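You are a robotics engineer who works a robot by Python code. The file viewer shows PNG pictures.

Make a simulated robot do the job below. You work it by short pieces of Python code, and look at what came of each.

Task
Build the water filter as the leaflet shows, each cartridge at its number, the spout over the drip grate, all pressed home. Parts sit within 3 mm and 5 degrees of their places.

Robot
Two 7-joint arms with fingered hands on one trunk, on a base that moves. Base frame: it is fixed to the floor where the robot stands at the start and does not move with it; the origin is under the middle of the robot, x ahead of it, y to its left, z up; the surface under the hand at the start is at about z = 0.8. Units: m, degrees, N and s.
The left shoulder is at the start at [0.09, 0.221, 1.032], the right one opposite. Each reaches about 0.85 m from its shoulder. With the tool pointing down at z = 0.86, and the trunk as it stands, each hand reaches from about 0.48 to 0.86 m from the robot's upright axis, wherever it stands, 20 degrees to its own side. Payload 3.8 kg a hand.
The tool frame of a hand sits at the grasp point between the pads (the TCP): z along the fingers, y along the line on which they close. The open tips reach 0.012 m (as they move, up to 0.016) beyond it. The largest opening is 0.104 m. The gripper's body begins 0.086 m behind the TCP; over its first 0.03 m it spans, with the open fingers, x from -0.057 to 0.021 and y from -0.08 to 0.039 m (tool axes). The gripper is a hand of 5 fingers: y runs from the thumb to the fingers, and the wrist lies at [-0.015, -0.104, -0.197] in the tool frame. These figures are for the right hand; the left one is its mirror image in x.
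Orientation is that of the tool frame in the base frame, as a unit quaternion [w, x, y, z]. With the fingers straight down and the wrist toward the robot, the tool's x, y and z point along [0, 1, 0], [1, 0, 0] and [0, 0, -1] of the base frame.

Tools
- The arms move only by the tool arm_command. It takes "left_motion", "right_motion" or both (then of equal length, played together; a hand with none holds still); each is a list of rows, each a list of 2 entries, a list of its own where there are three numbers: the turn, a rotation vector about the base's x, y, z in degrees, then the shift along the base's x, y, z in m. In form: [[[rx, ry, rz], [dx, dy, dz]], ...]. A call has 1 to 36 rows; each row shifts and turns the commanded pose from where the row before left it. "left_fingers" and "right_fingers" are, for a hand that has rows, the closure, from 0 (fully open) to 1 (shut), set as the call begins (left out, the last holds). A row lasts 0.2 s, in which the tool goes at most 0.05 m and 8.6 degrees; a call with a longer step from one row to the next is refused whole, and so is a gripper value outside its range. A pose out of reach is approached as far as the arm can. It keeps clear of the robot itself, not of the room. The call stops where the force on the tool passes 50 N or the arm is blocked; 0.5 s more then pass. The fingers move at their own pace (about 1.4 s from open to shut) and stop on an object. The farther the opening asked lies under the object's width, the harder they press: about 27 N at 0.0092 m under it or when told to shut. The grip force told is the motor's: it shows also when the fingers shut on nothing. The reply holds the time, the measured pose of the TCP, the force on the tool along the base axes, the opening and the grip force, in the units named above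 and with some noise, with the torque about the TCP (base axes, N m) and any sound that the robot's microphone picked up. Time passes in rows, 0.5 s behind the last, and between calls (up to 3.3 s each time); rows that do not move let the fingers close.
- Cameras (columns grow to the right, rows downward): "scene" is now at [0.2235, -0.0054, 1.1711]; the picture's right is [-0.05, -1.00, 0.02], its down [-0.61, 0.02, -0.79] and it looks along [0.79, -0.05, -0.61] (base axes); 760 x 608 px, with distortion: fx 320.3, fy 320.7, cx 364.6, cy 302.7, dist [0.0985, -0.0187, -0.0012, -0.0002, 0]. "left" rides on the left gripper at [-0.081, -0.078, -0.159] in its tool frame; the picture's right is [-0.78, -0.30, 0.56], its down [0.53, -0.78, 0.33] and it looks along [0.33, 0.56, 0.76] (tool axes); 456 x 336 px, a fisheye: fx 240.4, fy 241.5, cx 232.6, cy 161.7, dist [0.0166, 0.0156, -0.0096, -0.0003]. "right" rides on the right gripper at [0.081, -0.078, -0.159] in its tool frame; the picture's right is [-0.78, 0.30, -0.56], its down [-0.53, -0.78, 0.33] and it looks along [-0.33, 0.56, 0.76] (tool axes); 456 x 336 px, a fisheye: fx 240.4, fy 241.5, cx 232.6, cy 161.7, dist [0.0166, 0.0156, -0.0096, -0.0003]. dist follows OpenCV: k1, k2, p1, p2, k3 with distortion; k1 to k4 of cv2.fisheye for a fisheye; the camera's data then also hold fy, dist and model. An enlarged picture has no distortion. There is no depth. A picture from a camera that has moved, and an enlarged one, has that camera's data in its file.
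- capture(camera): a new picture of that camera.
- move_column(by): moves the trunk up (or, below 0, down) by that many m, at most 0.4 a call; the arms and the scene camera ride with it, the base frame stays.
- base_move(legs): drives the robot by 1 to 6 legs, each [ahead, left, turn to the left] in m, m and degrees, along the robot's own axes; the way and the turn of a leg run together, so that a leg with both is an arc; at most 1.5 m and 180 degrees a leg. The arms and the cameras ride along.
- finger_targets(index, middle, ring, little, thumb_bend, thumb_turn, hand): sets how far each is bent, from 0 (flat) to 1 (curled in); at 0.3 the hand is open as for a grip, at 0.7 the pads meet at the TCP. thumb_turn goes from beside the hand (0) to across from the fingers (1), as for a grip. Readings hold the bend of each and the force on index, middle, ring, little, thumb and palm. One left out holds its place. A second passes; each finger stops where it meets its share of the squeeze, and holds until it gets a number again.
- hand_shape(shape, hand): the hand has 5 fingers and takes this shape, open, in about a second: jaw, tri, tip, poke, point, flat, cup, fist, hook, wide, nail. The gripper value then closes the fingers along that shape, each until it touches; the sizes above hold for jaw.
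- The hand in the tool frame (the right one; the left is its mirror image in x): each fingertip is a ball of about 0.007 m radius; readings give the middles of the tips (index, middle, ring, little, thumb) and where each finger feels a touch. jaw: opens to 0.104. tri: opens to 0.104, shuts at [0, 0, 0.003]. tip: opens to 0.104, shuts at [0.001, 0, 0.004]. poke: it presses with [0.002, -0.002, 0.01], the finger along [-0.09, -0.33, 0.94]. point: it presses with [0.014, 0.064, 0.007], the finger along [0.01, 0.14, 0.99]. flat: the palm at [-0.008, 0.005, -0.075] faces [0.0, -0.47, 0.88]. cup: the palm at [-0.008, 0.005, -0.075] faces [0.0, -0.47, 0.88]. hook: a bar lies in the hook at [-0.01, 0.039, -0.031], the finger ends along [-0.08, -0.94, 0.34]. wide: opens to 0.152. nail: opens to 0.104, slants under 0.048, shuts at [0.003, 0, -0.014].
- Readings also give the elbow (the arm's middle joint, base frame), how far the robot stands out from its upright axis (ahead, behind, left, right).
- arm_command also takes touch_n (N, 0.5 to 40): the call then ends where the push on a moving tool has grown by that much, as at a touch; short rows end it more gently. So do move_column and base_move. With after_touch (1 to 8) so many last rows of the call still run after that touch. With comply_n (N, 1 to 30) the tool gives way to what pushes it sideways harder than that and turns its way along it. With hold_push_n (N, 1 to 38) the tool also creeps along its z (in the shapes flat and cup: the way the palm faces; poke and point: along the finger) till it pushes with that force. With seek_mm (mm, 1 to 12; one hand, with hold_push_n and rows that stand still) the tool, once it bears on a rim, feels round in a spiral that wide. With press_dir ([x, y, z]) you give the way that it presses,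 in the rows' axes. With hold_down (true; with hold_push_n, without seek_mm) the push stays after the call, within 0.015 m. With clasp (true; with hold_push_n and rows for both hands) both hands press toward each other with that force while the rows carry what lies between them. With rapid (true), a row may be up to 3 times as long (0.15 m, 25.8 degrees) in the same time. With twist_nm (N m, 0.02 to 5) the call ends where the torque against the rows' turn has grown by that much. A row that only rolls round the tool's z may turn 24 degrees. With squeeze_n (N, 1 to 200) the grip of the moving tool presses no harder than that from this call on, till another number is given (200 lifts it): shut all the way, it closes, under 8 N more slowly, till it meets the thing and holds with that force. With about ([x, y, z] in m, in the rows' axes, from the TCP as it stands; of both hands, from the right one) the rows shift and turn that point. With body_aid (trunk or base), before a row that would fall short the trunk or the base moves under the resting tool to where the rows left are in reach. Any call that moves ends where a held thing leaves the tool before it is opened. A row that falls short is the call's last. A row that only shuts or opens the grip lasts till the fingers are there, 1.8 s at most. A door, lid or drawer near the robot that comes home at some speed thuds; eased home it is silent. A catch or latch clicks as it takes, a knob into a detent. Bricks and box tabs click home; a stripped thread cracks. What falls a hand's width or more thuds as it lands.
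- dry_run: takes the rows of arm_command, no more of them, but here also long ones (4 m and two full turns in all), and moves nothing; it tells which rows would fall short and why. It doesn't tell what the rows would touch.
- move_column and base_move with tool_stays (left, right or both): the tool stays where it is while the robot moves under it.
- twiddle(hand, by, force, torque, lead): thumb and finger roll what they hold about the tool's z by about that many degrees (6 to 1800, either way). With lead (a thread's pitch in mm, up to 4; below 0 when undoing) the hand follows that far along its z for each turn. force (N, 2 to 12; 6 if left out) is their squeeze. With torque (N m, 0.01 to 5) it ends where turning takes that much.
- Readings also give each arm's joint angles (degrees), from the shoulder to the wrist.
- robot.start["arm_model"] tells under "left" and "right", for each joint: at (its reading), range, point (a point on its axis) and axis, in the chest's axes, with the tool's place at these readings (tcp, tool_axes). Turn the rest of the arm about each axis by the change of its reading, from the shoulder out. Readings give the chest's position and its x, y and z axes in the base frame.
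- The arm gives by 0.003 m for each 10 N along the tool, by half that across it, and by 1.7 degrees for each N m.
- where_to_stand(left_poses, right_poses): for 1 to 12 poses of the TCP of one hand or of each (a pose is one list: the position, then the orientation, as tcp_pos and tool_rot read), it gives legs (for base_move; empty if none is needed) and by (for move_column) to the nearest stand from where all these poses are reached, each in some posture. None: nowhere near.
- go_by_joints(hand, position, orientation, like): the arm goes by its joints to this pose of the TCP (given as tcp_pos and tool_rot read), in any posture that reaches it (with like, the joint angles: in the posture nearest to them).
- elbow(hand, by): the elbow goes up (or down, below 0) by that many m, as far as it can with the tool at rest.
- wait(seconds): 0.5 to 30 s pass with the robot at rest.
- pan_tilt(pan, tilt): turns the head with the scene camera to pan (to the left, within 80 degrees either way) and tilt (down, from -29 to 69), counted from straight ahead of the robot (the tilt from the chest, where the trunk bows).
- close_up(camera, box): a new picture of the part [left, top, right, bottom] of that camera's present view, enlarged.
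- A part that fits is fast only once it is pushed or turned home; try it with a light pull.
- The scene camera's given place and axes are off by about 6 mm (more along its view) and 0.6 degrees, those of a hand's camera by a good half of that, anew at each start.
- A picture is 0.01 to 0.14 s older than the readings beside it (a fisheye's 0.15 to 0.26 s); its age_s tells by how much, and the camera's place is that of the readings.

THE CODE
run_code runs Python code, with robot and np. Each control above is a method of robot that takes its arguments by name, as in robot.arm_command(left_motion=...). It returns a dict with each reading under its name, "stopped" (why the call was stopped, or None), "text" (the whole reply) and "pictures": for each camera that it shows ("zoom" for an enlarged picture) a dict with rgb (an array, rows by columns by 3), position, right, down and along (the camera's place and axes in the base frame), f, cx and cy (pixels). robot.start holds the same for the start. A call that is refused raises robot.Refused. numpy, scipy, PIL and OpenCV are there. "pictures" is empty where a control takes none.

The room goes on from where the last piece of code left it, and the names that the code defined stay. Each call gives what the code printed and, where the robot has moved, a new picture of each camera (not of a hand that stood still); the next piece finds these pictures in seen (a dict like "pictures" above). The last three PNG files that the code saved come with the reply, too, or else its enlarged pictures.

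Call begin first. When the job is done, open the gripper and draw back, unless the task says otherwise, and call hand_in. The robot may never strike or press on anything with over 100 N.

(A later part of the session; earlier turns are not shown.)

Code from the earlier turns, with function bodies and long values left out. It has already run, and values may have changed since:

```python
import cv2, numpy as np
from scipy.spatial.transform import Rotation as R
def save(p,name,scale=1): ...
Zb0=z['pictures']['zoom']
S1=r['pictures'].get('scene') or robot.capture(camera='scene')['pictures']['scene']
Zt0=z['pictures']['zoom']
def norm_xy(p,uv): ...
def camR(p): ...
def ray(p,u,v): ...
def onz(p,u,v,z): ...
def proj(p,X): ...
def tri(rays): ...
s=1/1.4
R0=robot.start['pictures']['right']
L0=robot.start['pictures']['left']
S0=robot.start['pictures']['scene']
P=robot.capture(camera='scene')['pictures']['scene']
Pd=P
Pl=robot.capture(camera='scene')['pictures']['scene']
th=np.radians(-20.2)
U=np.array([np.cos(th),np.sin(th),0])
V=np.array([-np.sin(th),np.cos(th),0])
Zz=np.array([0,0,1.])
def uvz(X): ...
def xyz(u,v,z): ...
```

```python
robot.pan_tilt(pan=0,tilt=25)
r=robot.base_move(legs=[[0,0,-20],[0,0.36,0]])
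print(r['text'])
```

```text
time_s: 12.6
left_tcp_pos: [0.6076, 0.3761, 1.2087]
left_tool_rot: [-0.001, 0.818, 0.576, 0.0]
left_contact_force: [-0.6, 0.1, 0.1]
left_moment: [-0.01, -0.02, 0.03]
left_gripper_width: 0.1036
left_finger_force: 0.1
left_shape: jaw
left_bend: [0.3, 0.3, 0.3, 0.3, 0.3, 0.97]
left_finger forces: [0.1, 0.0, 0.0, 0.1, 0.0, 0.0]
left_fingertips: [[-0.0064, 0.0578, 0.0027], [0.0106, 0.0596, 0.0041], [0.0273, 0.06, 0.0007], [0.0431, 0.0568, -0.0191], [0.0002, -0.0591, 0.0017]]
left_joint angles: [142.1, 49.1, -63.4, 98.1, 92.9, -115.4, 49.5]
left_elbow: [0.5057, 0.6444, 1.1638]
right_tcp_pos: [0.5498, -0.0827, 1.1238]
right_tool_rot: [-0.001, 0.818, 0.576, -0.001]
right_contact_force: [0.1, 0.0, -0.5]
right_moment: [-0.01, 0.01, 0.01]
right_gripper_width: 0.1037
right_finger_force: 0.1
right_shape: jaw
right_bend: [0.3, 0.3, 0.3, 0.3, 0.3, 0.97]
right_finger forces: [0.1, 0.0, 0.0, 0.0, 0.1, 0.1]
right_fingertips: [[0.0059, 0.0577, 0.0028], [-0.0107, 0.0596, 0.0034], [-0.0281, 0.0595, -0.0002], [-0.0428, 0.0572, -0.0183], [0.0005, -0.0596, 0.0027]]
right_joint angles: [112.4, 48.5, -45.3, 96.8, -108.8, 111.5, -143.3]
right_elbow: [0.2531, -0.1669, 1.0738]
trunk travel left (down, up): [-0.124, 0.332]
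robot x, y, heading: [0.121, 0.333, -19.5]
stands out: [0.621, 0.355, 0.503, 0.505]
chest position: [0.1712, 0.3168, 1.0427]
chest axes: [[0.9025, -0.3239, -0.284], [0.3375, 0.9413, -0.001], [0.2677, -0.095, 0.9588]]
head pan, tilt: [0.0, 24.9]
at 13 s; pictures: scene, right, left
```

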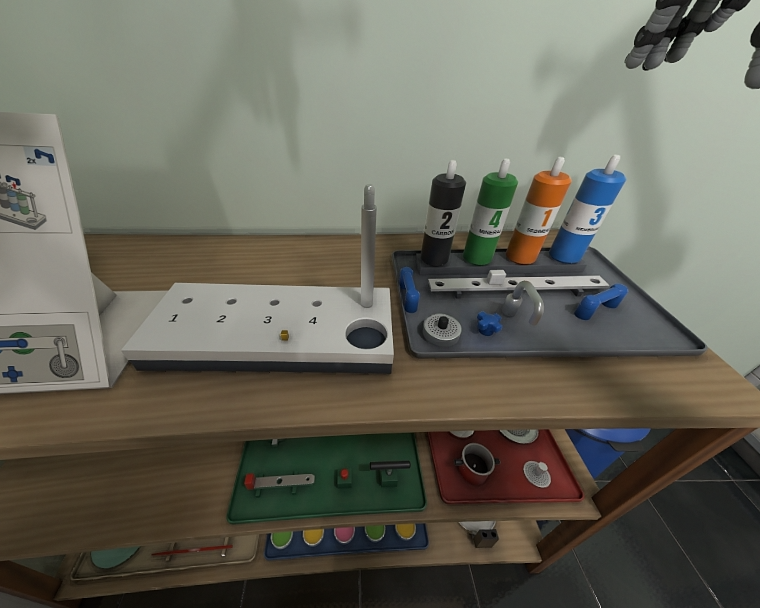

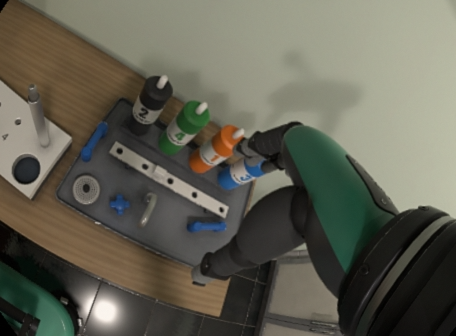

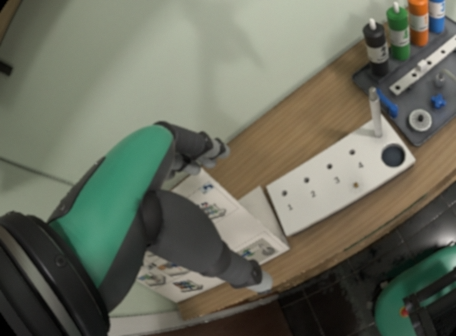

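```python
import time
ST={}
def upd(r):
    ST.update({k:v for k,v in r.items() if k!='pictures'}); return r
upd(r)
def q2R(q): return R.from_quat([q[1],q[2],q[3],q[0]]).as_matrix()
def R2q(M):
    q=R.from_matrix(M).as_quat(); return [float(q[3]),float(q[0]),float(q[1]),float(q[2])]
def pose(h): return np.array(ST[h+'_tcp_pos']),q2R(ST[h+'_tool_rot'])
def rot(axis,deg): return R.from_rotvec(np.radians(deg)*np.asarray(axis,float)/np.linalg.norm(axis)).as_matrix()
RD0=np.array([[0,1,0],[1,0,0],[0,0,-1.]])
def Rdown(yaw=0,pitch=0,roll=0):
    # yaw relative to the plate frame; pitch>0 swings fingers forward
    return rot(Zz,np.degrees(th)+yaw)@rot([0,1,0],-pitch)@rot([1,0,0],roll)@RD0
def rows_to(p0,R0,p1,R1,step=0.03,astep=6,nmin=1):
    dp=np.asarray(p1)-p0; rv=np.degrees(R.from_matrix(R1@R0.T).as_rotvec())
    n=int(max(nmin,np.ceil(np.linalg.norm(dp)/step),np.ceil(np.linalg.norm(rv)/astep)))
    return [[list(map(float,rv/n)),list(map(float,dp/n))] for _ in range(n)]
def brief(h,r=None):
    r=r or ST
    print(h,'uvz',uvz(r[h+'_tcp_pos']),'F',r[h+'_contact_force'],'M',r[h+'_moment'],'w',r[h+'_gripper_width'],'gf',r[h+'_finger_force'],'ff',r.get(h+'_finger forces'),'stop:',r['stopped'])
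def extra(r):
    known=set(robot.start.keys())
    for l in r['text'].split('\n'):
        if l.split(':')[0] not in known: print('  >',l)
def move(h,p,Rm=None,step=0.03,astep=6,nmin=1,quiet=False,**kw):
    p0,R0=pose(h)
    if Rm is None: Rm=R0
    rows=rows_to(p0,R0,p,Rm,step,astep,nmin)
    while rows:
        r=upd(robot.arm_command(**{h+'_motion':rows[:36]},**kw)); rows=rows[36:]
        if r['stopped']: break
    if not quiet:
        brief(h);extra(r)
        p1,R1=pose(h); print('   err',(p1-p)*1000,np.degrees(R.from_matrix(R1@Rm.T).as_rotvec()),'J',ST[h+'_joint angles'])
    return r
def dry(h,poses):
    p0,R0=pose(h);rows=[]
    for p,Rm in poses:
        rows+=rows_to(p0,R0,p,Rm,10,1000);p0,R0=np.array(p),Rm
    r=robot.dry_run(**{h+'_motion':rows}); print(r['text'])
dry('right',[(xyz(0.74,-0.02,1.1),Rdown()),(xyz(0.74,-0.02,0.94),Rdown()),(xyz(0.74,0.23,0.94),Rdown()),(xyz(0.74,0.23,1.2),Rdown()),(xyz(0.58,0.63,1.2),Rdown()),(xyz(0.58,0.63,0.96),Rdown()),(xyz(0.58,0.36,1.1),Rdown()),(xyz(0.52,0.36,0.84),Rdown()),(xyz(0.54,0.24,0.82),Rdown()),(xyz(0.6,0.0,0.82),Rdown()),(xyz(0.51,0.47,0.86),Rdown())])
```

```text
right hand would fall short: row 1, 2, 4, 5, 6, 7 (row 1: joint 7 at its end (1 is at the shoulder); short by 0.046 m and 0.0 degrees; another posture of the arm reaches the last pose; with body_aid the robot looks for a place from which the rows are in reach)
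right fingertips at the last pose, as now bent (base frame): [[0.697, 0.248, 0.857], [0.692, 0.232, 0.856], [0.686, 0.216, 0.86], [0.679, 0.203, 0.879], [0.585, 0.283, 0.858]]
at 13 s; pictures: scene
```

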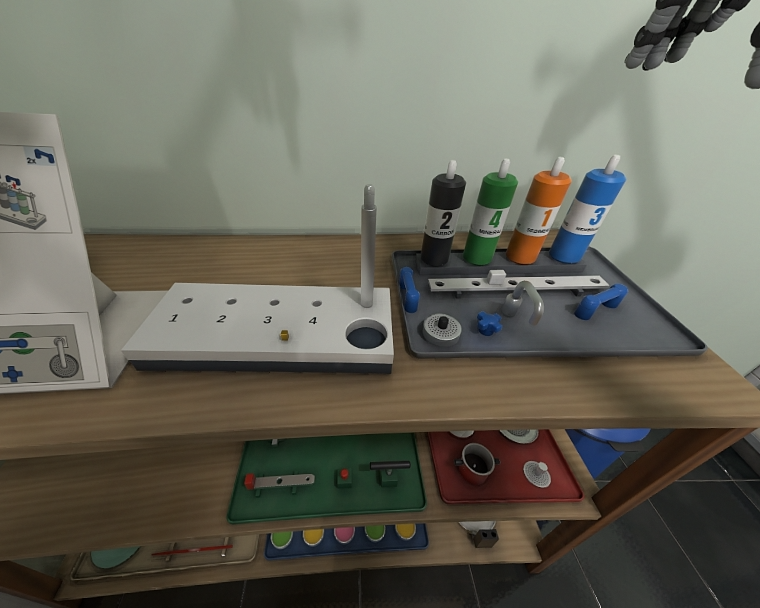

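```python
from scipy.optimize import least_squares
AM=robot.start['arm_model']
def chest():
    A=np.array(ST['chest axes']).T; Uu,_,Vt=np.linalg.svd(A); return np.array(ST['chest position']),Uu@Vt
def fk(h,q,ch=None,pts=False):
    m=AM[h]; cp,cR=ch or chest()
    Rm=np.eye(3);t=np.zeros(3);P=[]
    for i in range(7):
        a=np.array(m['axis'][i]);p=np.array(m['point'][i])
        P.append(cp+cR@(Rm@p+t))
        Ri=rot(a,q[i]-m['at'][i]); t=t+Rm@(p-Ri@p); Rm=Rm@Ri
    T=np.array(m['tool_axes']).T
    out=cp+cR@(Rm@np.array(m['tcp'])+t),cR@Rm@T
    return (out+(P,)) if pts else out
for h in ['left','right']:
    p,Rm=fk(h,ST[h+'_joint angles']);print(p-pose(h)[0],np.degrees(R.from_matrix(Rm@pose(h)[1].T).as_rotvec()))
def ik(h,p,Rm,q0,ch=None,w=0.002):
    rg=np.array(AM[h]['range']);mid=rg.mean(1);half=(rg[:,1]-rg[:,0])/2
    ch=ch or chest()
    def f(q):
        pp,RR=fk(h,q,ch)
        return np.r_[(pp-p)*10,R.from_matrix(RR@Rm.T).as_rotvec()*3,w*10*((q-mid)/half)**3]
    s=least_squares(f,np.clip(q0,rg[:,0]+.1,rg[:,1]-.1),bounds=(rg[:,0],rg[:,1]),max_nfev=80)
    pp,RR=fk(h,s.x,ch)
    return s.x,np.linalg.norm(pp-p),np.degrees(np.linalg.norm(R.from_matrix(RR@Rm.T).as_rotvec()))
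KP=[(0.74,-0.02,1.05),(0.74,-0.02,0.94),(0.74,0.23,0.94),(0.74,0.23,1.15),(0.58,0.63,1.15),(0.58,0.63,0.96),(0.58,0.36,1.1),(0.52,0.36,0.84),(0.54,0.24,0.82),(0.6,0.0,0.82),(0.51,0.47,0.86)]
cp,cR=chest()
for dz in [0,0.12]:
  for q0 in [[90,45,-45,80,70,-90,35]]:
    print('dz',dz)
    for k in KP:
        q,e,a=ik('right',xyz(*k),Rdown(),q0,(cp+[0,0,dz],cR));print(k,q.round(0),round(e,4),round(a,1))
```

```text
[0.0018 0.0005 0.002 ] [-0.2055 -0.0189 -0.0144]
[ 0.001  -0.0007  0.0007] [-0.0602 -0.0687  0.0099]
dz 0
(0.74, -0.02, 1.05) [120.  33. -65.  34.  69. -81.  -1.] 0.0 0.0
(0.74, -0.02, 0.94) [106.  44. -66.  54.  70. -72.   7.] 0.0 0.0
(0.74, 0.23, 0.94) [110.  25. -77.  63.  64. -75.  38.] 0.0 0.0
(0.74, 0.23, 1.15) [134.  -1. -66.  11.  64. -84.  12.] 0.0072 1.0
(0.58, 0.63, 1.15) [146. -23. -90.  36.  91. -84.  61.] 0.0542 7.7
(0.58, 0.63, 0.96) [124. -23. -90.  48.  71. -81.  73.] 0.0245 3.4
(0.58, 0.36, 1.1) [137.  19. -85.  81.  83. -92.  62.] 0.0 0.0
(0.52, 0.36, 0.84) [113.  29. -95. 115.  57. -84.  89.] 0.0 0.0
(0.54, 0.24, 0.82) [100.  52. -85. 121.  51. -79.  73.] 0.0 0.0
(0.6, 0.0, 0.82) [ 77.  74. -59. 103.  65. -62.  31.] 0.0 0.0
(0.51, 0.47, 0.86) [119.   8. -97.  99.  64. -85.  94.] 0.0 0.0
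dz 0.12
(0.74, -0.02, 1.05) [104.  45. -65.  55.  70. -71.   8.] 0.0 0.0
(0.74, -0.02, 0.94) [ 89.  46. -60.  58.  65. -62.   9.] 0.0 0.0
(0.74, 0.23, 0.94) [ 95.  26. -73.  67.  52. -68.  42.] 0.0 0.0
(0.74, 0.23, 1.15) [120.  19. -77.  52.  69. -81.  32.] 0.0 0.0
(0.58, 0.63, 1.15) [133. -23. -90.  44.  80. -82.  69.] 0.032 4.5
(0.58, 0.63, 0.96) [107. -23. -90.  51.  54. -78.  78.] 0.0199 2.7
(0.58, 0.36, 1.1) [126.  25. -89.  96.  74. -86.  72.] 0.0 0.0
(0.52, 0.36, 0.84) [ 88.  29. -91. 111.  35. -83.  87.] 0.0 0.0
(0.54, 0.24, 0.82) [ 72.  48. -76. 116.  30. -75.  71.] 0.0 0.0
(0.6, 0.0, 0.82) [ 56.  68. -51.  98.  53. -51.  33.] 0.0 0.0
(0.51, 0.47, 0.86) [ 97.   7. -96.  96.  43. -85.  94.] 0.0 0.0
at 13 s; pictures: none, as the robot has not moved
```

```python
r=upd(robot.move_column(by=0.12));print(r['text'])
```

```text
time_s: 14.6
left_tcp_pos: [0.6099, 0.3745, 1.3281]
left_tool_rot: [-0.002, 0.818, 0.575, -0.002]
left_contact_force: [-0.4, -1.1, -0.3]
left_moment: [0.05, -0.01, 0.01]
left_gripper_width: 0.1036
left_finger_force: 0.2
left_shape: jaw
left_bend: [0.3, 0.3, 0.3, 0.3, 0.3, 0.97]
left_finger forces: [0.1, 0.0, 0.0, 0.0, 0.0, 0.1]
left_fingertips: [[-0.0064, 0.0578, 0.0027], [0.0106, 0.0596, 0.0041], [0.0273, 0.06, 0.0007], [0.0431, 0.0568, -0.0191], [0.0002, -0.0591, 0.0017]]
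left_joint angles: [123.2, 44.8, -57.3, 93.6, 83.4, -115.5, 45.1]
left_elbow: [0.4854, 0.6364, 1.279]
right_tcp_pos: [0.55, -0.0863, 1.2427]
right_tool_rot: [-0.003, 0.818, 0.576, -0.003]
right_contact_force: [0.2, -0.8, 0.3]
right_moment: [-0.02, 0.01, 0.01]
right_gripper_width: 0.1037
right_finger_force: 0.0
right_shape: jaw
right_bend: [0.3, 0.3, 0.3, 0.3, 0.3, 0.97]
right_finger forces: [0.0, 0.1, 0.0, 0.0, 0.1, 0.1]
right_fingertips: [[0.0059, 0.0577, 0.0028], [-0.0107, 0.0596, 0.0034], [-0.0281, 0.0595, -0.0002], [-0.0428, 0.0572, -0.0183], [0.0005, -0.0596, 0.0027]]
right_joint angles: [107.2, 47.5, -55.7, 88.8, -108.3, 103.1, -146.2]
right_elbow: [0.2175, -0.1472, 1.2208]
trunk travel left (down, up): [-0.244, 0.212]
robot x, y, heading: [0.1208, 0.3327, -19.5]
stands out: [0.622, 0.354, 0.488, 0.498]
chest position: [0.1263, 0.3308, 1.1689]
chest axes: [[0.9341, -0.3352, -0.1229], [0.3378, 0.9412, 0.0], [0.1157, -0.0415, 0.9924]]
head pan, tilt: [0.0, 24.9]
at 15 s; pictures: scene, right, left
```

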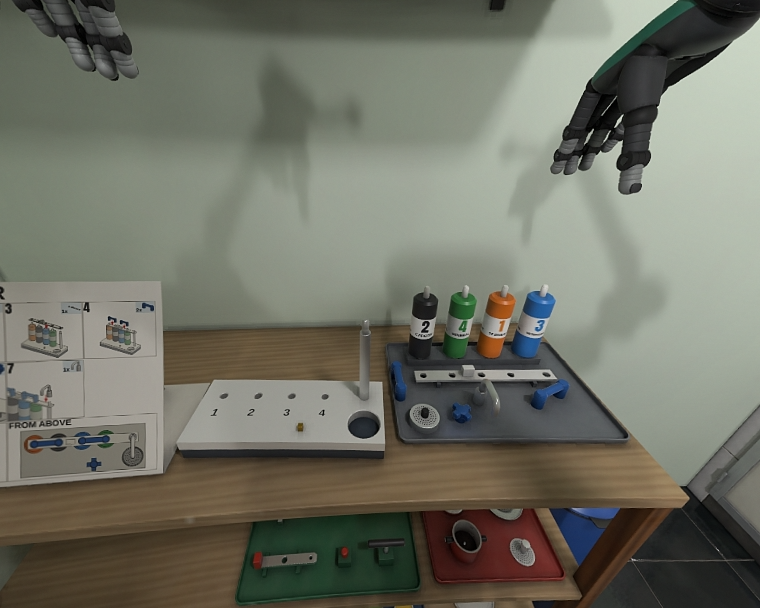

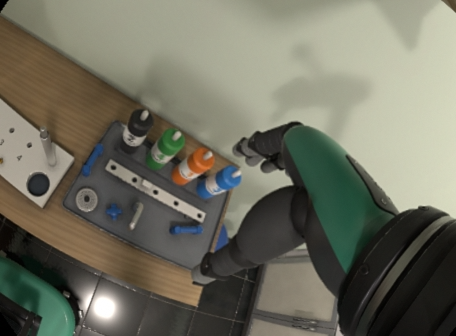

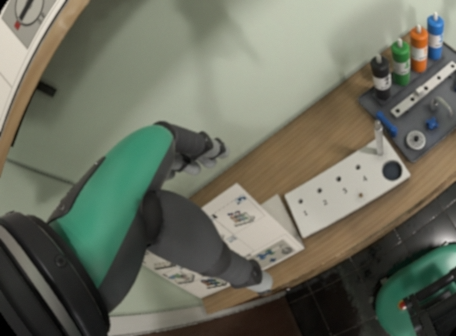

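```python
Su1=seen['scene'];Lu1=seen['left']
r=upd(robot.pan_tilt(pan=0,tilt=-10))
Su2=robot.capture(camera='scene')['pictures']['scene']
```

```text
at 16 s; pictures: scene
```

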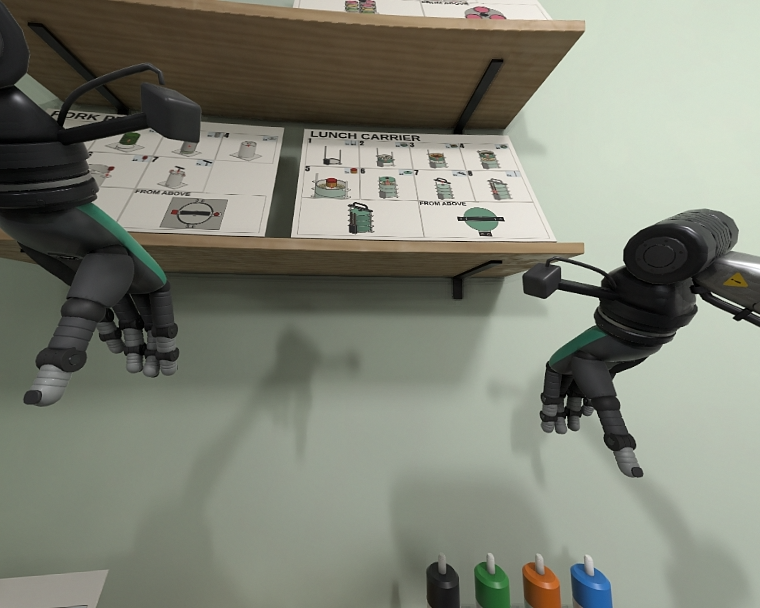

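```python
def onu(p,u,v,uu):
    o,d=ray(p,u,v); return o+d*(uu-o@U)/(d@U)
print('table back edge',uvz(onz(Su1,250,328,0.8)),uvz(onz(Su1,500,325,0.8)))
X=onu(Su2,503,277,0.87);print(uvz(X))
for uv in [(584,252),(300,250),(170,248)]:print(uvz(onz(Su2,*uv,X[2])))
print(uvz(onu(Su2,458,298,0.865)))
print('leaflet top right',uvz(tri([ray(Su1,161,282),ray(Lu1,238,184)])[0]),'bottom right',uvz(onz(Su1,163,474,0.8)))
print(uvz(Su2['position']))
```

```text
table back edge [0.8489 0.6682 0.8   ] [ 0.8686 -0.0046  0.8   ]
[0.87   0.055  1.4715]
[0.6118 0.054  1.4715]
[0.5827 0.4466 1.4715]
[0.5785 0.6145 1.4715]
[0.865  0.1545 1.4249]
leaflet top right [0.6058 0.6734 1.0707] bottom right [0.46   0.6801 0.8   ]
[0.1498 0.3552 1.3772]
at 16 s; pictures: none, as the robot has not moved
```

```python
cpH,cRH=chest()
KP=[(0.74,-0.02,1.0,0),(0.74,-0.02,0.94,0),(0.74,0.06,1.0,0),(0.74,0.23,0.94,0),(0.58,0.62,1.05,0),(0.58,0.62,1.05,20),(0.58,0.62,0.96,0),(0.58,0.59,1.1,0),(0.58,0.36,1.13,0),(0.52,0.36,0.84,0),(0.54,0.24,0.82,0),(0.6,0.0,0.82,30),(0.63,0.28,0.83,80),(0.63,0.28,0.83,-90),(0.51,0.47,0.86,0)]
for du,dv in [(0.05,0.06),(0.07,0.10)]:
    print(du,dv)
    for k in KP:
        q,e,a=ik('right',xyz(*k[:3]),Rdown(k[3]),[90,45,-45,80,70,-90,35],(cpH+xyz(du,dv,0),cRH));print(k,q.round(0),round(e,4),round(a,1))
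```

```text
0.05 0.06
(0.74, -0.02, 1.0, 0) [ 86.  47. -60.  50.  70. -65.  -1.] 0.0 0.0
(0.74, -0.02, 0.94, 0) [ 78.  46. -55.  50.  67. -60.  -2.] 0.0 0.0
(0.74, 0.06, 1.0, 0) [ 87.  47. -66.  62.  67. -65.  14.] 0.0 0.0
(0.74, 0.23, 0.94, 0) [ 83.  34. -71.  70.  53. -66.  38.] 0.0 0.0
(0.58, 0.62, 1.05, 0) [110. -14. -91.  60.  67. -83.  76.] 0.0 0.0
(0.58, 0.62, 1.05, 20) [107.  -7. -88.  67.  68. -74.  58.] 0.0 0.0
(0.58, 0.62, 0.96, 0) [ 97. -14. -91.  62.  54. -81.  80.] 0.0 0.0
(0.58, 0.59, 1.1, 0) [117.  -9. -91.  65.  74. -84.  75.] 0.0 0.0
(0.58, 0.36, 1.13, 0) [120.  34. -90. 101.  77. -84.  68.] 0.0 0.0
(0.52, 0.36, 0.84, 0) [ 70.  39. -85. 117.  30. -81.  80.] 0.0 0.0
(0.54, 0.24, 0.82, 0) [ 53.  57. -67. 118.  30. -68.  64.] 0.0 0.0
(0.6, 0.0, 0.82, 30) [ 33.  61. -26.  79.  83. -56. -33.] 0.0 0.0
(0.63, 0.28, 0.83, 80) [ 65.  34. -58.  67.  92. -69. -60.] 0.0 0.0
(0.63, 0.28, 0.83, -90) [  91.   10. -107.   58.   71. -100.  140.] 0.0 0.0
(0.51, 0.47, 0.86, 0) [ 84.  19. -96. 106.  38. -85.  93.] 0.0 0.0
0.07 0.1
(0.74, -0.02, 1.0, 0) [ 85.  52. -58.  50.  73. -65.  -6.] 0.0 0.0
(0.74, -0.02, 0.94, 0) [ 76.  51. -53.  50.  70. -60.  -6.] 0.0 0.0
(0.74, 0.06, 1.0, 0) [ 85.  53. -64.  65.  70. -65.  11.] 0.0 0.0
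(0.74, 0.23, 0.94, 0) [ 81.  42. -70.  77.  55. -65.  37.] 0.0 0.0
(0.58, 0.62, 1.05, 0) [113.  -4. -94.  76.  70. -83.  83.] 0.0 0.0
(0.58, 0.62, 1.05, 20) [108.   2. -89.  81.  68. -75.  63.] 0.0 0.0
(0.58, 0.62, 0.96, 0) [100.  -4. -94.  78.  57. -82.  86.] 0.0 0.0
(0.58, 0.59, 1.1, 0) [120.   1. -93.  80.  77. -84.  80.] 0.0 0.0
(0.58, 0.36, 1.13, 0) [120.  43. -89. 109.  78. -85.  66.] 0.0 0.0
(0.52, 0.36, 0.84, 0) [ 65.  48. -81. 124.  28. -80.  78.] 0.0 0.0
(0.54, 0.24, 0.82, 0) [ 46.  65. -61. 122.  31. -64.  62.] 0.0 0.0
(0.6, 0.0, 0.82, 30) [ 28.  64. -22.  77.  89. -56. -40.] 0.0 0.0
(0.63, 0.28, 0.83, 80) [ 62.  41. -57.  73.  95. -70. -61.] 0.0 0.0
(0.63, 0.28, 0.83, -90) [  94.   20. -109.   71.   72.  -99.  143.] 0.0 0.0
(0.51, 0.47, 0.86, 0) [ 84.  27. -96. 116.  37. -86.  94.] 0.0 0.0
at 16 s; pictures: none, as the robot has not moved
```

```python
r=move('right',xyz(0.42,0.0,1.12),Rdown(-10))
q,e,a=ik('right',xyz(0.45,0.0,1.12),Rdown(-10),[90,45,-45,80,70,-90,35]);print(q,e,a)
r=upd(robot.pan_tilt(pan=-15,tilt=25))
```

```text
right uvz [0.4203 0.0009 1.1201] F [-0.3, -0.1, 0.3] M [0.01, -0.04, 0.0] w 0.1037 gf 0.0 ff [0.1, 0.1, 0.0, 0.0, 0.0, 0.0] stop: None
  > right joints allow a turn about the tool's z of: [40.0, -20.0]
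   err [0.6329 0.7252 0.1   ] [ 0.0149 -0.2558  0.2015] J [88.3, 91.9, -53.3, 126.0, -98.9, 85.9, -136.5]
[ 94.0745  86.3133 -60.3113 120.6444  77.9283 -86.6367  42.9547] 6.198744396394899e-06 0.0010825308272045169
at 19 s; pictures: scene, right
```

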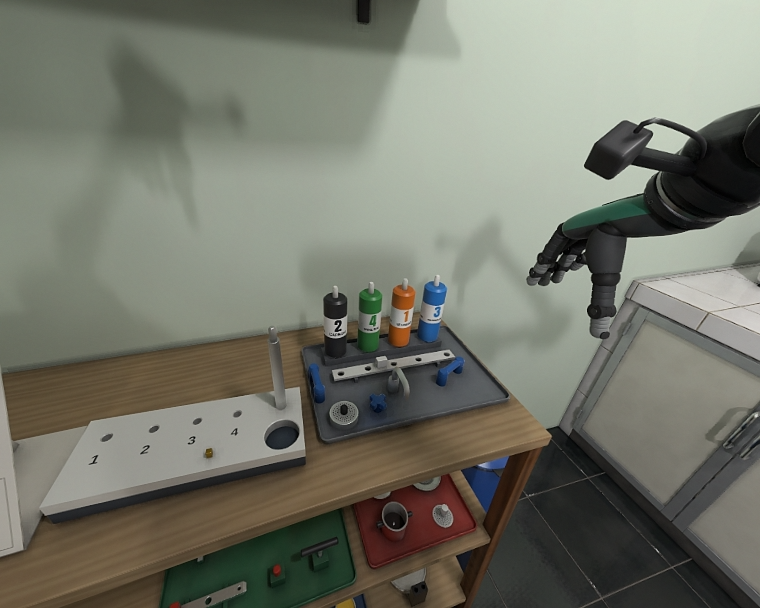

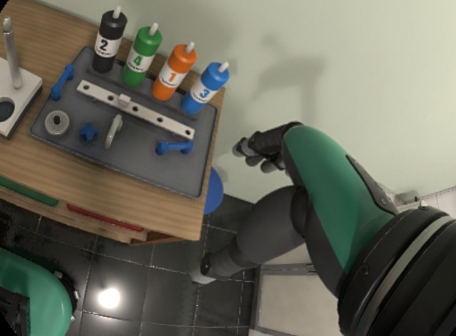

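```python
q0=np.array(ST['right_joint angles'])
for t in np.linspace(0,1,7):
    print(uvz(fk('right',q0+(q-q0)*t)[0]))
try:
    r=upd(robot.go_by_joints(hand='right',position=list(map(float,xyz(0.45,0.0,1.12))),orientation=R2q(Rdown(-10)),like=[float(x) for x in q]))
    brief('right');extra(r);print(ST['right_joint angles'])
except robot.Refused as e: print('refused',e)
```

```text
[0.4212 0.0008 1.1222]
[0.4337 0.1546 1.1996]
[0.4451 0.1893 1.3481]
[0.4961 0.1002 1.4317]
[ 0.5507 -0.0061  1.3743]
[ 0.5421 -0.0378  1.233 ]
[0.4497 0.0006 1.1206]
right uvz [ 0.4505 -0.0003  1.1181] F [0.1, -0.3, -1.1] M [0.03, -0.01, 0.03] w 0.1038 gf 0.0 ff [0.1, 0.0, 0.0, 0.1, 0.0, 0.0] stop: None
[76.1, 85.6, -42.2, 120.7, 77.0, -87.4, 42.3]
at 25 s; pictures: scene, right
```

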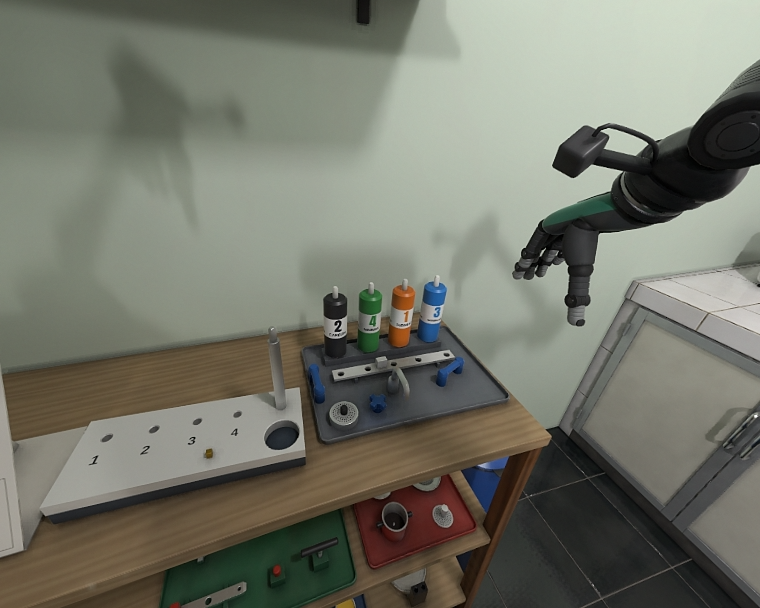

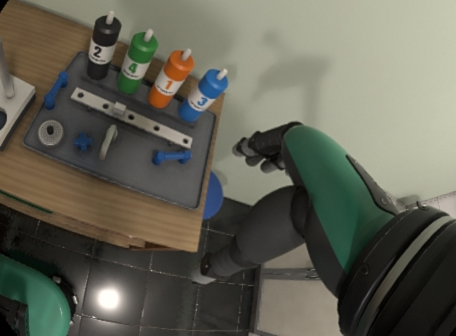

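```python
r=move('left',xyz(0.40,0.60,1.20),Rdown(-15,15))
r=upd(robot.base_move(legs=[[0.055,0.09,0]]));print(r['stopped'],r['robot x, y, heading'],uvz(np.r_[r['robot x, y, heading'][:2],0]),r['stands out']);extra(r)
r=upd(robot.pan_tilt(pan=-10,tilt=42))
brief('left');brief('right');print(uvz(ST['left_elbow']))
```

```text
left uvz [0.3998 0.6021 1.2027] F [-0.7, 0.3, 0.2] M [-0.02, 0.0, -0.03] w 0.1036 gf 0.1 ff [0.0, 0.0, 0.0, 0.1, 0.0, 0.1] stop: None
  > left joints allow a turn about the tool's z of: [190.0, -150.0]
   err [0.5239 2.0235 2.7   ] [-0.287  -0.2556  0.1291] J [99.1, 88.0, -51.1, 133.5, 91.1, -75.3, 34.4]
None [0.202, 0.398, -19.8] [0.0521 0.4433 0.    ] [0.524, 0.353, 0.579, 0.58]
left uvz [0.4535 0.6923 1.203 ] F [0.3, 0.1, -0.4] M [-0.02, 0.0, 0.01] w 0.1036 gf 0.1 ff [0.0, 0.0, 0.0, 0.0, 0.1, 0.1] stop: None
right uvz [0.5041 0.0888 1.118 ] F [0.2, -0.5, 0.4] M [-0.01, -0.01, -0.02] w 0.1038 gf 0.2 ff [0.1, 0.0, 0.0, 0.0, 0.1, 0.1] stop: None
[0.1227 0.9576 1.1952]
at 30 s; pictures: scene, right, left
```

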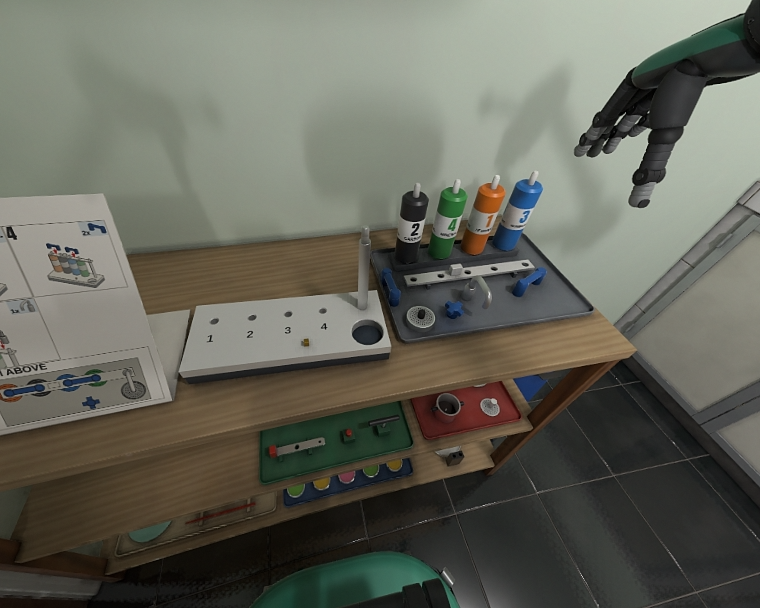

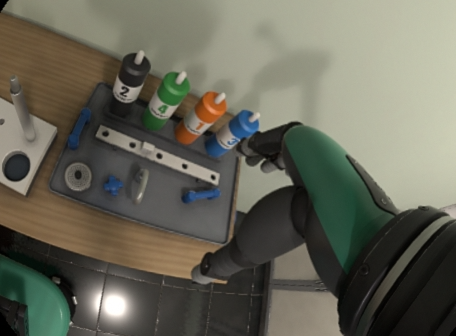

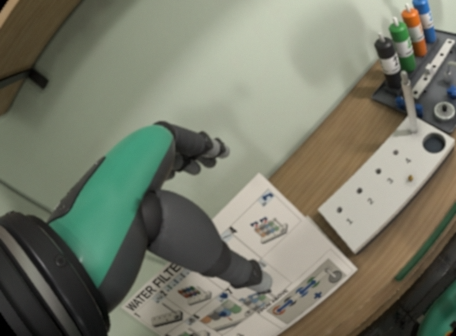

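```python
SIZE={'scene':(760,608),'left':(456,336),'right':(456,336)}
def cap(cam): 
    r=robot.capture(camera=cam); p=r['pictures'][cam]; p['cam']=cam; return p
def look(cam,X,half,full=None,maxzoom=6):
    full=full or cap(cam)
    W,H=SIZE[cam]
    X=np.asarray(X,float)
    c=(X-full['position'])@camR(full)
    if c[2]<=0.02: return None
    uv=proj(full,X)[0]
    if not(0<uv[0]<W and 0<uv[1]<H): return None
    pts=proj(full,X+half*np.array([full['right'],-full['right'],full['down'],-full['down']]))
    hh=max(np.abs(pts-uv).max(),H/2/maxzoom); hw=hh*W/H
    hh=min(hh,H/2);hw=min(hw,W/2)
    cx=np.clip(uv[0],hw,W-hw);cy=np.clip(uv[1],hh,H-hh)
    b=[int(round(v)) for v in (cx-hw,cy-hh,cx+hw,cy+hh)]
    p=robot.close_up(camera=cam,box=b)['pictures']['zoom'];p['cam']=cam
    return p
r=move('left',xyz(0.47,0.56,1.13),Rdown(-30,10));print(uvz(ST['left_elbow']),ST['stands out'])
robot.wait(seconds=0.5)
fs=cap('scene');fl=cap('left')
a=look('scene',xyz(0.55,0.53,0.835),0.11,fs);b=look('left',xyz(0.55,0.53,0.835),0.11,fl)
save(a,'a.png');save(b,'b.png');print(b['rgb'].shape,b['f'],b['position']-fl['position'],b['along']-fl['along'])
```

```text
left uvz [0.4724 0.5605 1.1274] F [-0.3, 0.2, -0.5] M [0.0, 0.0, 0.01] w 0.1036 gf 0.1 ff [0.0, 0.0, 0.1, 0.1, 0.0, 0.0] stop: None
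  > left joints allow a turn about the tool's z of: [200.0, -160.0]
   err [ 2.4413 -0.3659 -2.6   ] [ 0.0885 -0.2521  0.0014] J [96.5, 65.0, -61.3, 133.8, 79.7, -74.1, 40.7]
[0.2402 0.9203 1.1826] [0.524, 0.353, 0.545, 0.579]
(456, 456, 3) 562.9 [0. 0. 0.] [0. 0. 0.]
at 33 s; pictures: scene, left, a.png, b.png
```

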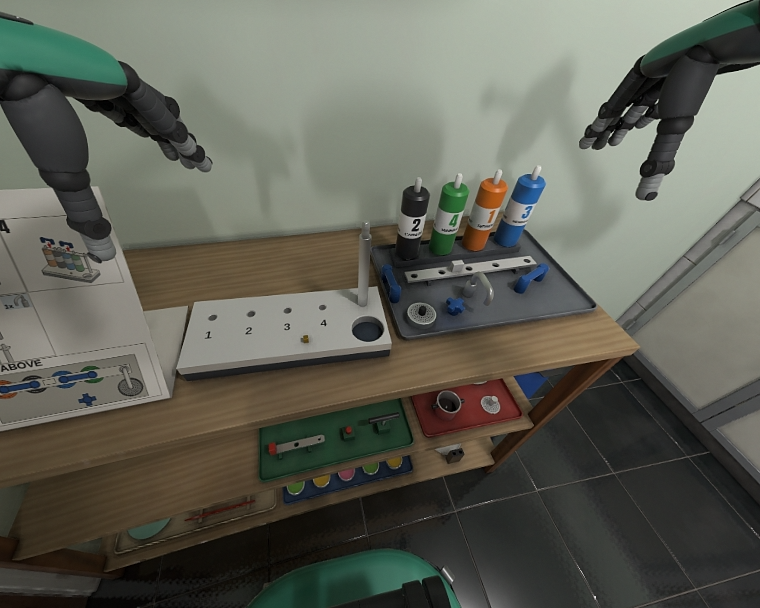

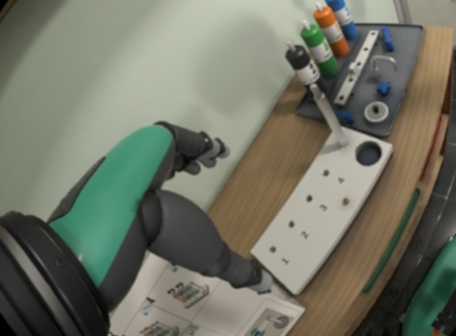

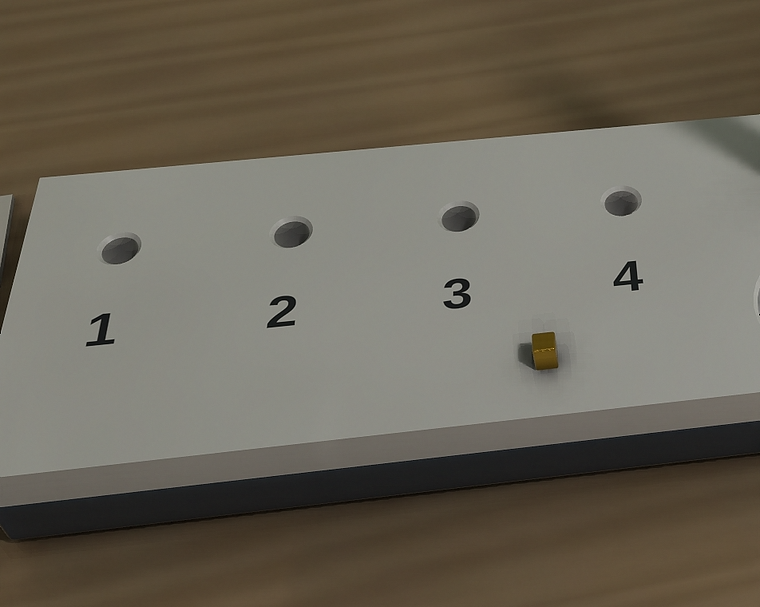

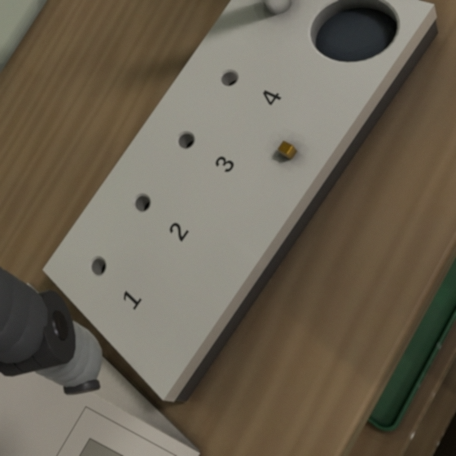

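```python
G0=[]
for ua,ub in zip([(101,330),(282,312),(457,294),(629,277)],[(132,300),(179,231),(225,164),(272,98)]):
    X,e=tri([ray(a,*ua),ray(b,*ub)]);G0.append(X);print(uvz(X),e)
def ortho(p,C,half,res=0.0002,ax=None):
    # picture resampled on a plane; rows: -U, columns: -V
    if np.isscalar(half): half=(half,half)
    e1,e2=ax or (-V,-U)
    xs=np.arange(-half[0],half[0]+1e-9,res);ys=np.arange(-half[1],half[1]+1e-9,res)
    gx,gy=np.meshgrid(xs,ys)
    X=C+gx[...,None]*e1+gy[...,None]*e2
    uv=proj(p,X.reshape(-1,3)).reshape(gx.shape+(2,)).astype(np.float32)
    H,W=p['rgb'].shape[:2]
    ok=(uv[...,0]>=0)&(uv[...,0]<=W-1)&(uv[...,1]>=0)&(uv[...,1]<=H-1)
    return cv2.remap(p['rgb'],uv[...,0],uv[...,1],cv2.INTER_CUBIC),X,ok
def glyph(p,C):
    C=np.array(C)
    for it,half in enumerate([0.018,0.014,0.012]):
        im,X,ok=ortho(p,C,half,0.0003)
        if ok.mean()<(0.999 if it==2 else 0.7): return None
        g=im.astype(float).mean(2); bg=np.percentile(g[ok],70)
        w=np.clip((bg-g)/bg-0.15,0,None)*ok
        if w.sum()<20: return None
        C=(X*w[...,None]).sum((0,1))/w.sum()
    edge=np.r_[w[0],w[-1],w[:,0],w[:,-1]]
    if edge.max()>0.1: return None
    return proj(p,C)[0]
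OBS=[]
def observe(cam):
    full=cap(cam);n=0
    for i,C in enumerate(G0):
        p=look(cam,C,0.035,full)
        if p is None: continue
        uv=glyph(p,C)
        if uv is None: continue
        OBS.append(dict(cam=cam,i=i,uv=uv,p={k:v for k,v in p.items() if k!='rgb'}));n+=1
    print(cam,'obs',n)
observe('scene');observe('left')
for o in OBS: print(o['cam'],o['i'],uvz(onz(o['p'],*o['uv'],G0[0][2])),o['p']['f'])
```

```text
[0.5297 0.6147 0.8653] [np.float64(0.0006832278492400773), np.float64(0.0006832278492400676)]
[0.5309 0.5549 0.862 ] [np.float64(0.0007344626628153857), np.float64(0.0007344626628153142)]
[0.532  0.4949 0.8588] [np.float64(0.0005142780567205468), np.float64(0.0005142780567205012)]
[0.532  0.4336 0.8564] [np.float64(5.3039217178462475e-05), np.float64(5.303921717855753e-05)]
scene obs 4
left obs 4
scene 0 [0.529  0.615  0.8653] 1949.9
scene 1 [0.5279 0.5544 0.8653] 1939.5
scene 2 [0.5268 0.4937 0.8653] 1933.7
scene 3 [0.5253 0.4336 0.8653] 1914.8
left 0 [0.5308 0.6139 0.8653] 1222.0
left 1 [0.5304 0.5545 0.8653] 1204.8
left 2 [0.5299 0.4948 0.8653] 1176.8
left 3 [0.5291 0.4353 0.8653] 1142.4
at 33 s; pictures: 057_zoom.png, 058_zoom.png, 059_zoom.png
```

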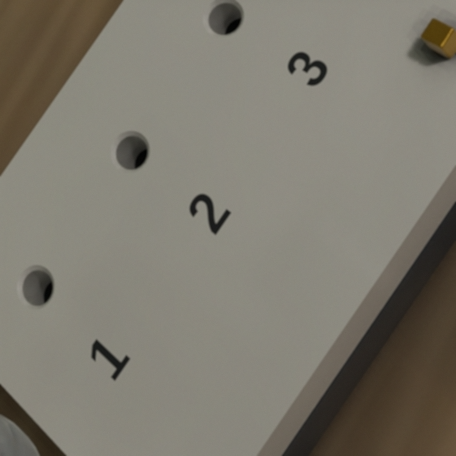

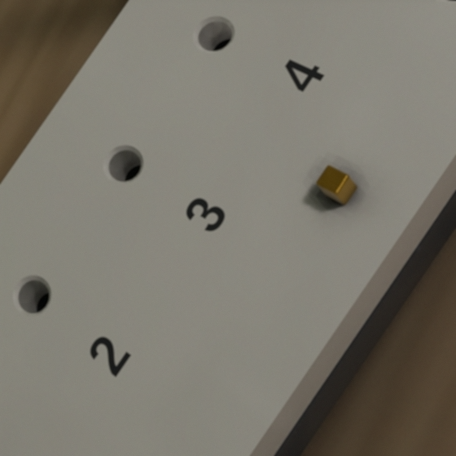

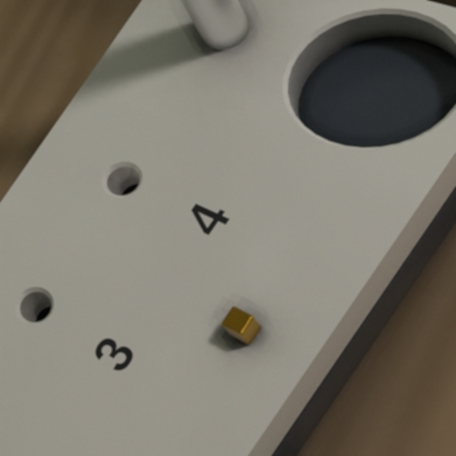

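```python
def handpts(h):
    P=[]
    for z,(x0,x1),(y0,y1) in [(0.011,(-0.035,0.014),(-0.068,0.068)),(-0.02,(-0.052,0.02),(-0.068,0.074)),(-0.06,(-0.058,0.024),(-0.068,0.07)),(-0.1,(-0.057,0.024),(-0.08,0.04)),(-0.15,(-0.06,0.03),(-0.12,0.0))]:
        for x in np.linspace(x0,x1,4):
            for y in np.linspace(y0,y1,6):P.append([x,y,z])
    for c,rad in [((0.081,-0.078,-0.17),0.03),((-0.015,-0.104,-0.197),0.055),((-0.015,-0.13,-0.24),0.06)]:
        for d in np.r_[np.eye(3),-np.eye(3)]:P.append(np.array(c)+rad*d)
    P=np.array(P)
    if h=='left':P[:,0]*=-1
    return P
BOX={'table':((0.40,0.9),(-0.15,1.1),(0,0.805)),'leaf':((0.44,0.62),(0.668,1.1),(0.8,1.08)),'riser':((0.555,0.595),(0.34,0.38),(0.8,1.035)),'carts':((0.68,0.78),(-0.06,0.27),(0.8,1.0)),'shelf':((0.57,0.9),(0.04,1.1),(1.42,2)),'wall':((0.85,2),(-2,2),(0,2)),'plate':((0.47,0.62),(0.32,0.66),(0.8,0.87)),'tray':((0.48,0.8),(-0.14,0.31),(0.8,0.9))}
def clear(h,p,Rm,skip=()):
    W=p+handpts(h)@Rm.T; W=np.c_[W@U,W@V,W[:,2]];out={}
    for n,b in BOX.items():
        if n in skip: continue
        b=np.array(b);d=np.maximum(np.maximum(b[:,0]-W,W-b[:,1]),0);out[n]=np.linalg.norm(d,axis=1).min()
    n=min(out,key=out.get);return out[n],n
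def pathclear(h,p,Rm,skip=()):
    p0,R0=pose(h);rv=R.from_matrix(Rm@R0.T).as_rotvec()
    return min(clear(h,p0+(p-p0)*t,R.from_rotvec(rv*t).as_matrix()@R0,skip) for t in np.linspace(0,1,15))
def safemove(h,p,Rm,margin=0.02,skip=(),**kw):
    c=pathclear(h,p,Rm,skip)
    if c[0]<margin: print('NOT MOVED, clearance',c);return None
    p0,R0=pose(h)
    t=robot.dry_run(**{h+'_motion':rows_to(p0,R0,p,Rm,0.05,8)[:36]})['text']
    if 'fall short' in t: print('NOT MOVED',t[:250]);return None
    return move(h,p,Rm,**kw)
for k,o in [((0.50,0.52,1.05),(-45,10,0)),((0.48,0.50,0.97),(-50,30,0)),((0.5,0.50,1.0),(-70,0,0)),((0.52,0.53,1.08),(-20,-5,10))]:
    p=xyz(*k);Rm=Rdown(*o);q,e,a_=ik('left',p,Rm,ST['left_joint angles']);print(clear('left',p,Rm),q.round(0),e,uvz(fk('left',q,pts=True)[2][3]))
```

```text
(np.float64(0.05505026466631824), 'leaf') [ 84.  60. -66. 128.  75. -61.  24.] 1.007652670607741e-05 [0.2606 0.9071 1.1429]
(np.float64(0.01774334599991559), 'leaf') [ 37.  65. -44. 136.  50. -32.  18.] 2.0217122125812704e-05 [0.1822 0.9231 1.0555]
(np.float64(0.05795592870982375), 'riser') [ 83.  49. -69. 114.  91. -66.  -9.] 2.3512710202942653e-06 [0.3005 0.8714 1.1266]
(np.float64(0.078803648906606), 'leaf') [116.  43. -90. 116.  78. -83.  50.] 4.2848305403151635e-06 [0.3133 0.846  1.2449]
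at 33 s; pictures: none, as the robot has not moved
```

```python
import os
for k,o in [((0.52,0.53,1.09),(-20,-5,10)),((0.50,0.52,1.05),(-45,10,0)),((0.50,0.49,0.99),(-70,0,0)),((0.50,0.47,1.0),(-90,10,-15)),((0.50,0.48,1.0),(-55,25,-10))]:
    r=safemove('left',xyz(*k),Rdown(*o))
    robot.wait(seconds=0.6);print(uvz(ST['left_elbow']),ST['stands out'])
    observe('left');observe('scene')
save(cap('left'),'a.png')
```

```text
left uvz [0.5195 0.5269 1.0914] F [-1.5, 0.0, -0.3] M [-0.01, 0.0, 0.0] w 0.1036 gf 0.1 ff [0.1, 0.1, 0.0, 0.0, 0.0, 0.1] stop: None
  > left joints allow a turn about the tool's z of: [150.0, -140.0]
   err [-1.5244 -2.7462  1.4   ] [0.1702 0.3871 0.3574] J [101.8, 40.5, -72.8, 115.3, 71.4, -94.5, 47.5]
[0.3326 0.8346 1.2002] [0.546, 0.353, 0.457, 0.579]
left obs 4
scene obs 4
left uvz [0.4997 0.5211 1.0493] F [-0.3, -0.7, -0.1] M [-0.01, -0.03, -0.01] w 0.1036 gf 0.1 ff [0.1, 0.1, 0.0, 0.0, 0.0, 0.0] stop: None
  > left joints allow a turn about the tool's z of: [190.0, -140.0]
   err [ 0.0984  1.1327 -0.7   ] [-0.2379 -0.4455 -0.0776] J [84.9, 60.7, -66.5, 128.4, 75.2, -59.9, 24.2]
[0.2562 0.91   1.1455] [0.526, 0.353, 0.533, 0.579]
left obs 3
scene obs 4
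left uvz [0.4992 0.4896 0.9903] F [0.0, 0.0, 0.1] M [-0.01, -0.01, 0.03] w 0.1036 gf 0.1 ff [0.0, 0.1, 0.0, 0.0, 0.0, 0.0] stop: None
  > left joints allow a turn about the tool's z of: [160.0, -170.0]
   err [-0.9426 -0.1125  0.3   ] [ 0.0006  0.3438 -0.373 ] J [82.3, 47.9, -70.4, 113.3, 89.7, -65.0, -8.1]
[0.3022 0.8652 1.1211] [0.524, 0.353, 0.491, 0.579]
left obs 3
scene obs 4
NOT MOVED, clearance (np.float64(0.018141791779594463), 'riser')
[0.3022 0.8652 1.1211] [0.524, 0.353, 0.491, 0.579]
left obs 3
scene obs 4
NOT MOVED, clearance (np.float64(0.002547224878173604), 'leaf')
[0.3022 0.8652 1.1211] [0.524, 0.353, 0.491, 0.579]
left obs 3
scene obs 4
at 41 s; pictures: scene, left, a.png
```

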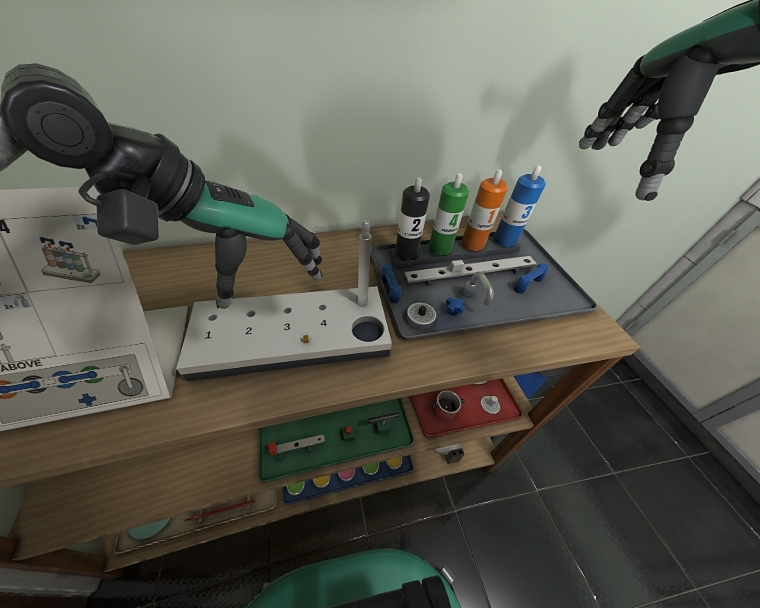

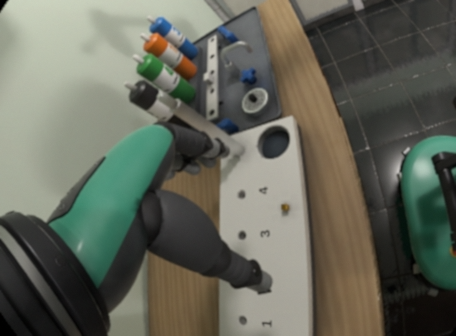

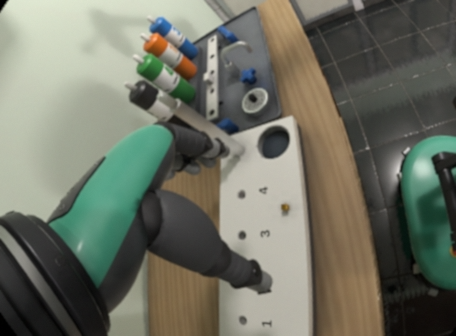

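```python
fl=cap('left');pl,Rl=pose('left')
CAMT={}
for h in ['left','right']:
    f_=cap(h);p_,R_=pose(h);CAMT[h]=(R_.T@(f_['position']-p_),R_.T@camR(f_));print(CAMT[h])
INTR={k:v for k,v in fl.items() if k in('f','fy','cx','cy','dist','model')}
def virt(h,p,Rm):
    t,Rc=CAMT[h];M=Rm@Rc
    return dict(INTR,position=p+Rm@t,right=M[:,0],down=M[:,1],along=M[:,2])
def free_left(uv):
    x,y=uv
    return 15<x<441 and 15<y<321 and (x>285 or y<110 or (x>240 and y<235))
rng=np.random.default_rng(0)
TG=[xyz(0.57,0.62,0.85),xyz(0.57,0.36,0.85),xyz(0.57,0.62,1.03),xyz(0.57,0.36,1.03),xyz(0.51,0.46,0.86)]
cands=[]
ch=chest();rg=np.array(AM['left']['range'])
t0=time.time()
while time.time()-t0<40:
    C=xyz(rng.uniform(0.27,0.38),rng.uniform(0.55,0.78),rng.uniform(0.93,1.05))
    Rm=R.random(random_state=rng.integers(1e9)).as_matrix()
    if (Rm@CAMT['left'][1][:,2])@(xyz(0.57,0.5,0.93)-C)/np.linalg.norm(xyz(0.57,0.5,0.93)-C)<0.75: continue
    p=C-Rm@CAMT['left'][0]
    W=p+handpts('left')@Rm.T
    if (W@U).max()>0.42 or clear('left',p,Rm)[0]<0.03: continue
    vc=virt('left',p,Rm)
    if not all(free_left(x) for x in proj(vc,np.array(TG))): continue
    q,e,a_=ik('left',p,Rm,[50,40,-50,120,50,-30,0],ch)
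    if e>1e-3: continue
    el=uvz(fk('left',q,ch,True)[2][3]);m=np.minimum(q-rg[:,0],rg[:,1]-q).min()
    cands.append((m,el,uvz(C),uvz(p),Rm,q))
cands.sort(key=lambda c:-c[0])
for c in cands[:12]:print(round(c[0]),'el',c[1],'cam',c[2],'tcp',c[3],'z',uvz(c[4][:,2]),c[5].round(0))
```

```text
(array([-0.0832, -0.0784, -0.1579]), array([[-0.7778,  0.5308,  0.3366],
       [-0.2915, -0.7791,  0.555 ],
       [ 0.5569,  0.3336,  0.7607]]))
(array([ 0.082 , -0.0773, -0.16  ]), array([[-0.7763, -0.5338, -0.3352],
       [ 0.2957, -0.7781,  0.5542],
       [-0.5567,  0.3311,  0.7619]]))
6 el [0.102  0.9591 1.1472] cam [0.2783 0.7785 0.9348] tcp [0.3466 0.5965 0.9212] z [ 0.5262 -0.7053  0.475 ] [  1.  92. -66. 138.  72.  44. 129.]
6 el [0.1029 0.957  1.1274] cam [0.2855 0.7302 0.9852] tcp [0.3506 0.5573 0.923 ] z [ 0.2997 -0.9069  0.2962] [  3.  87. -63. 138.  77.  37.  94.]
4 el [0.1027 0.9584 1.1388] cam [0.2869 0.7508 0.9649] tcp [0.3567 0.5793 0.9041] z [ 0.4742 -0.8307  0.2916] [  3.  90. -64. 140.  87.  37. 100.]
at 41 s; pictures: none, as the robot has not moved
```

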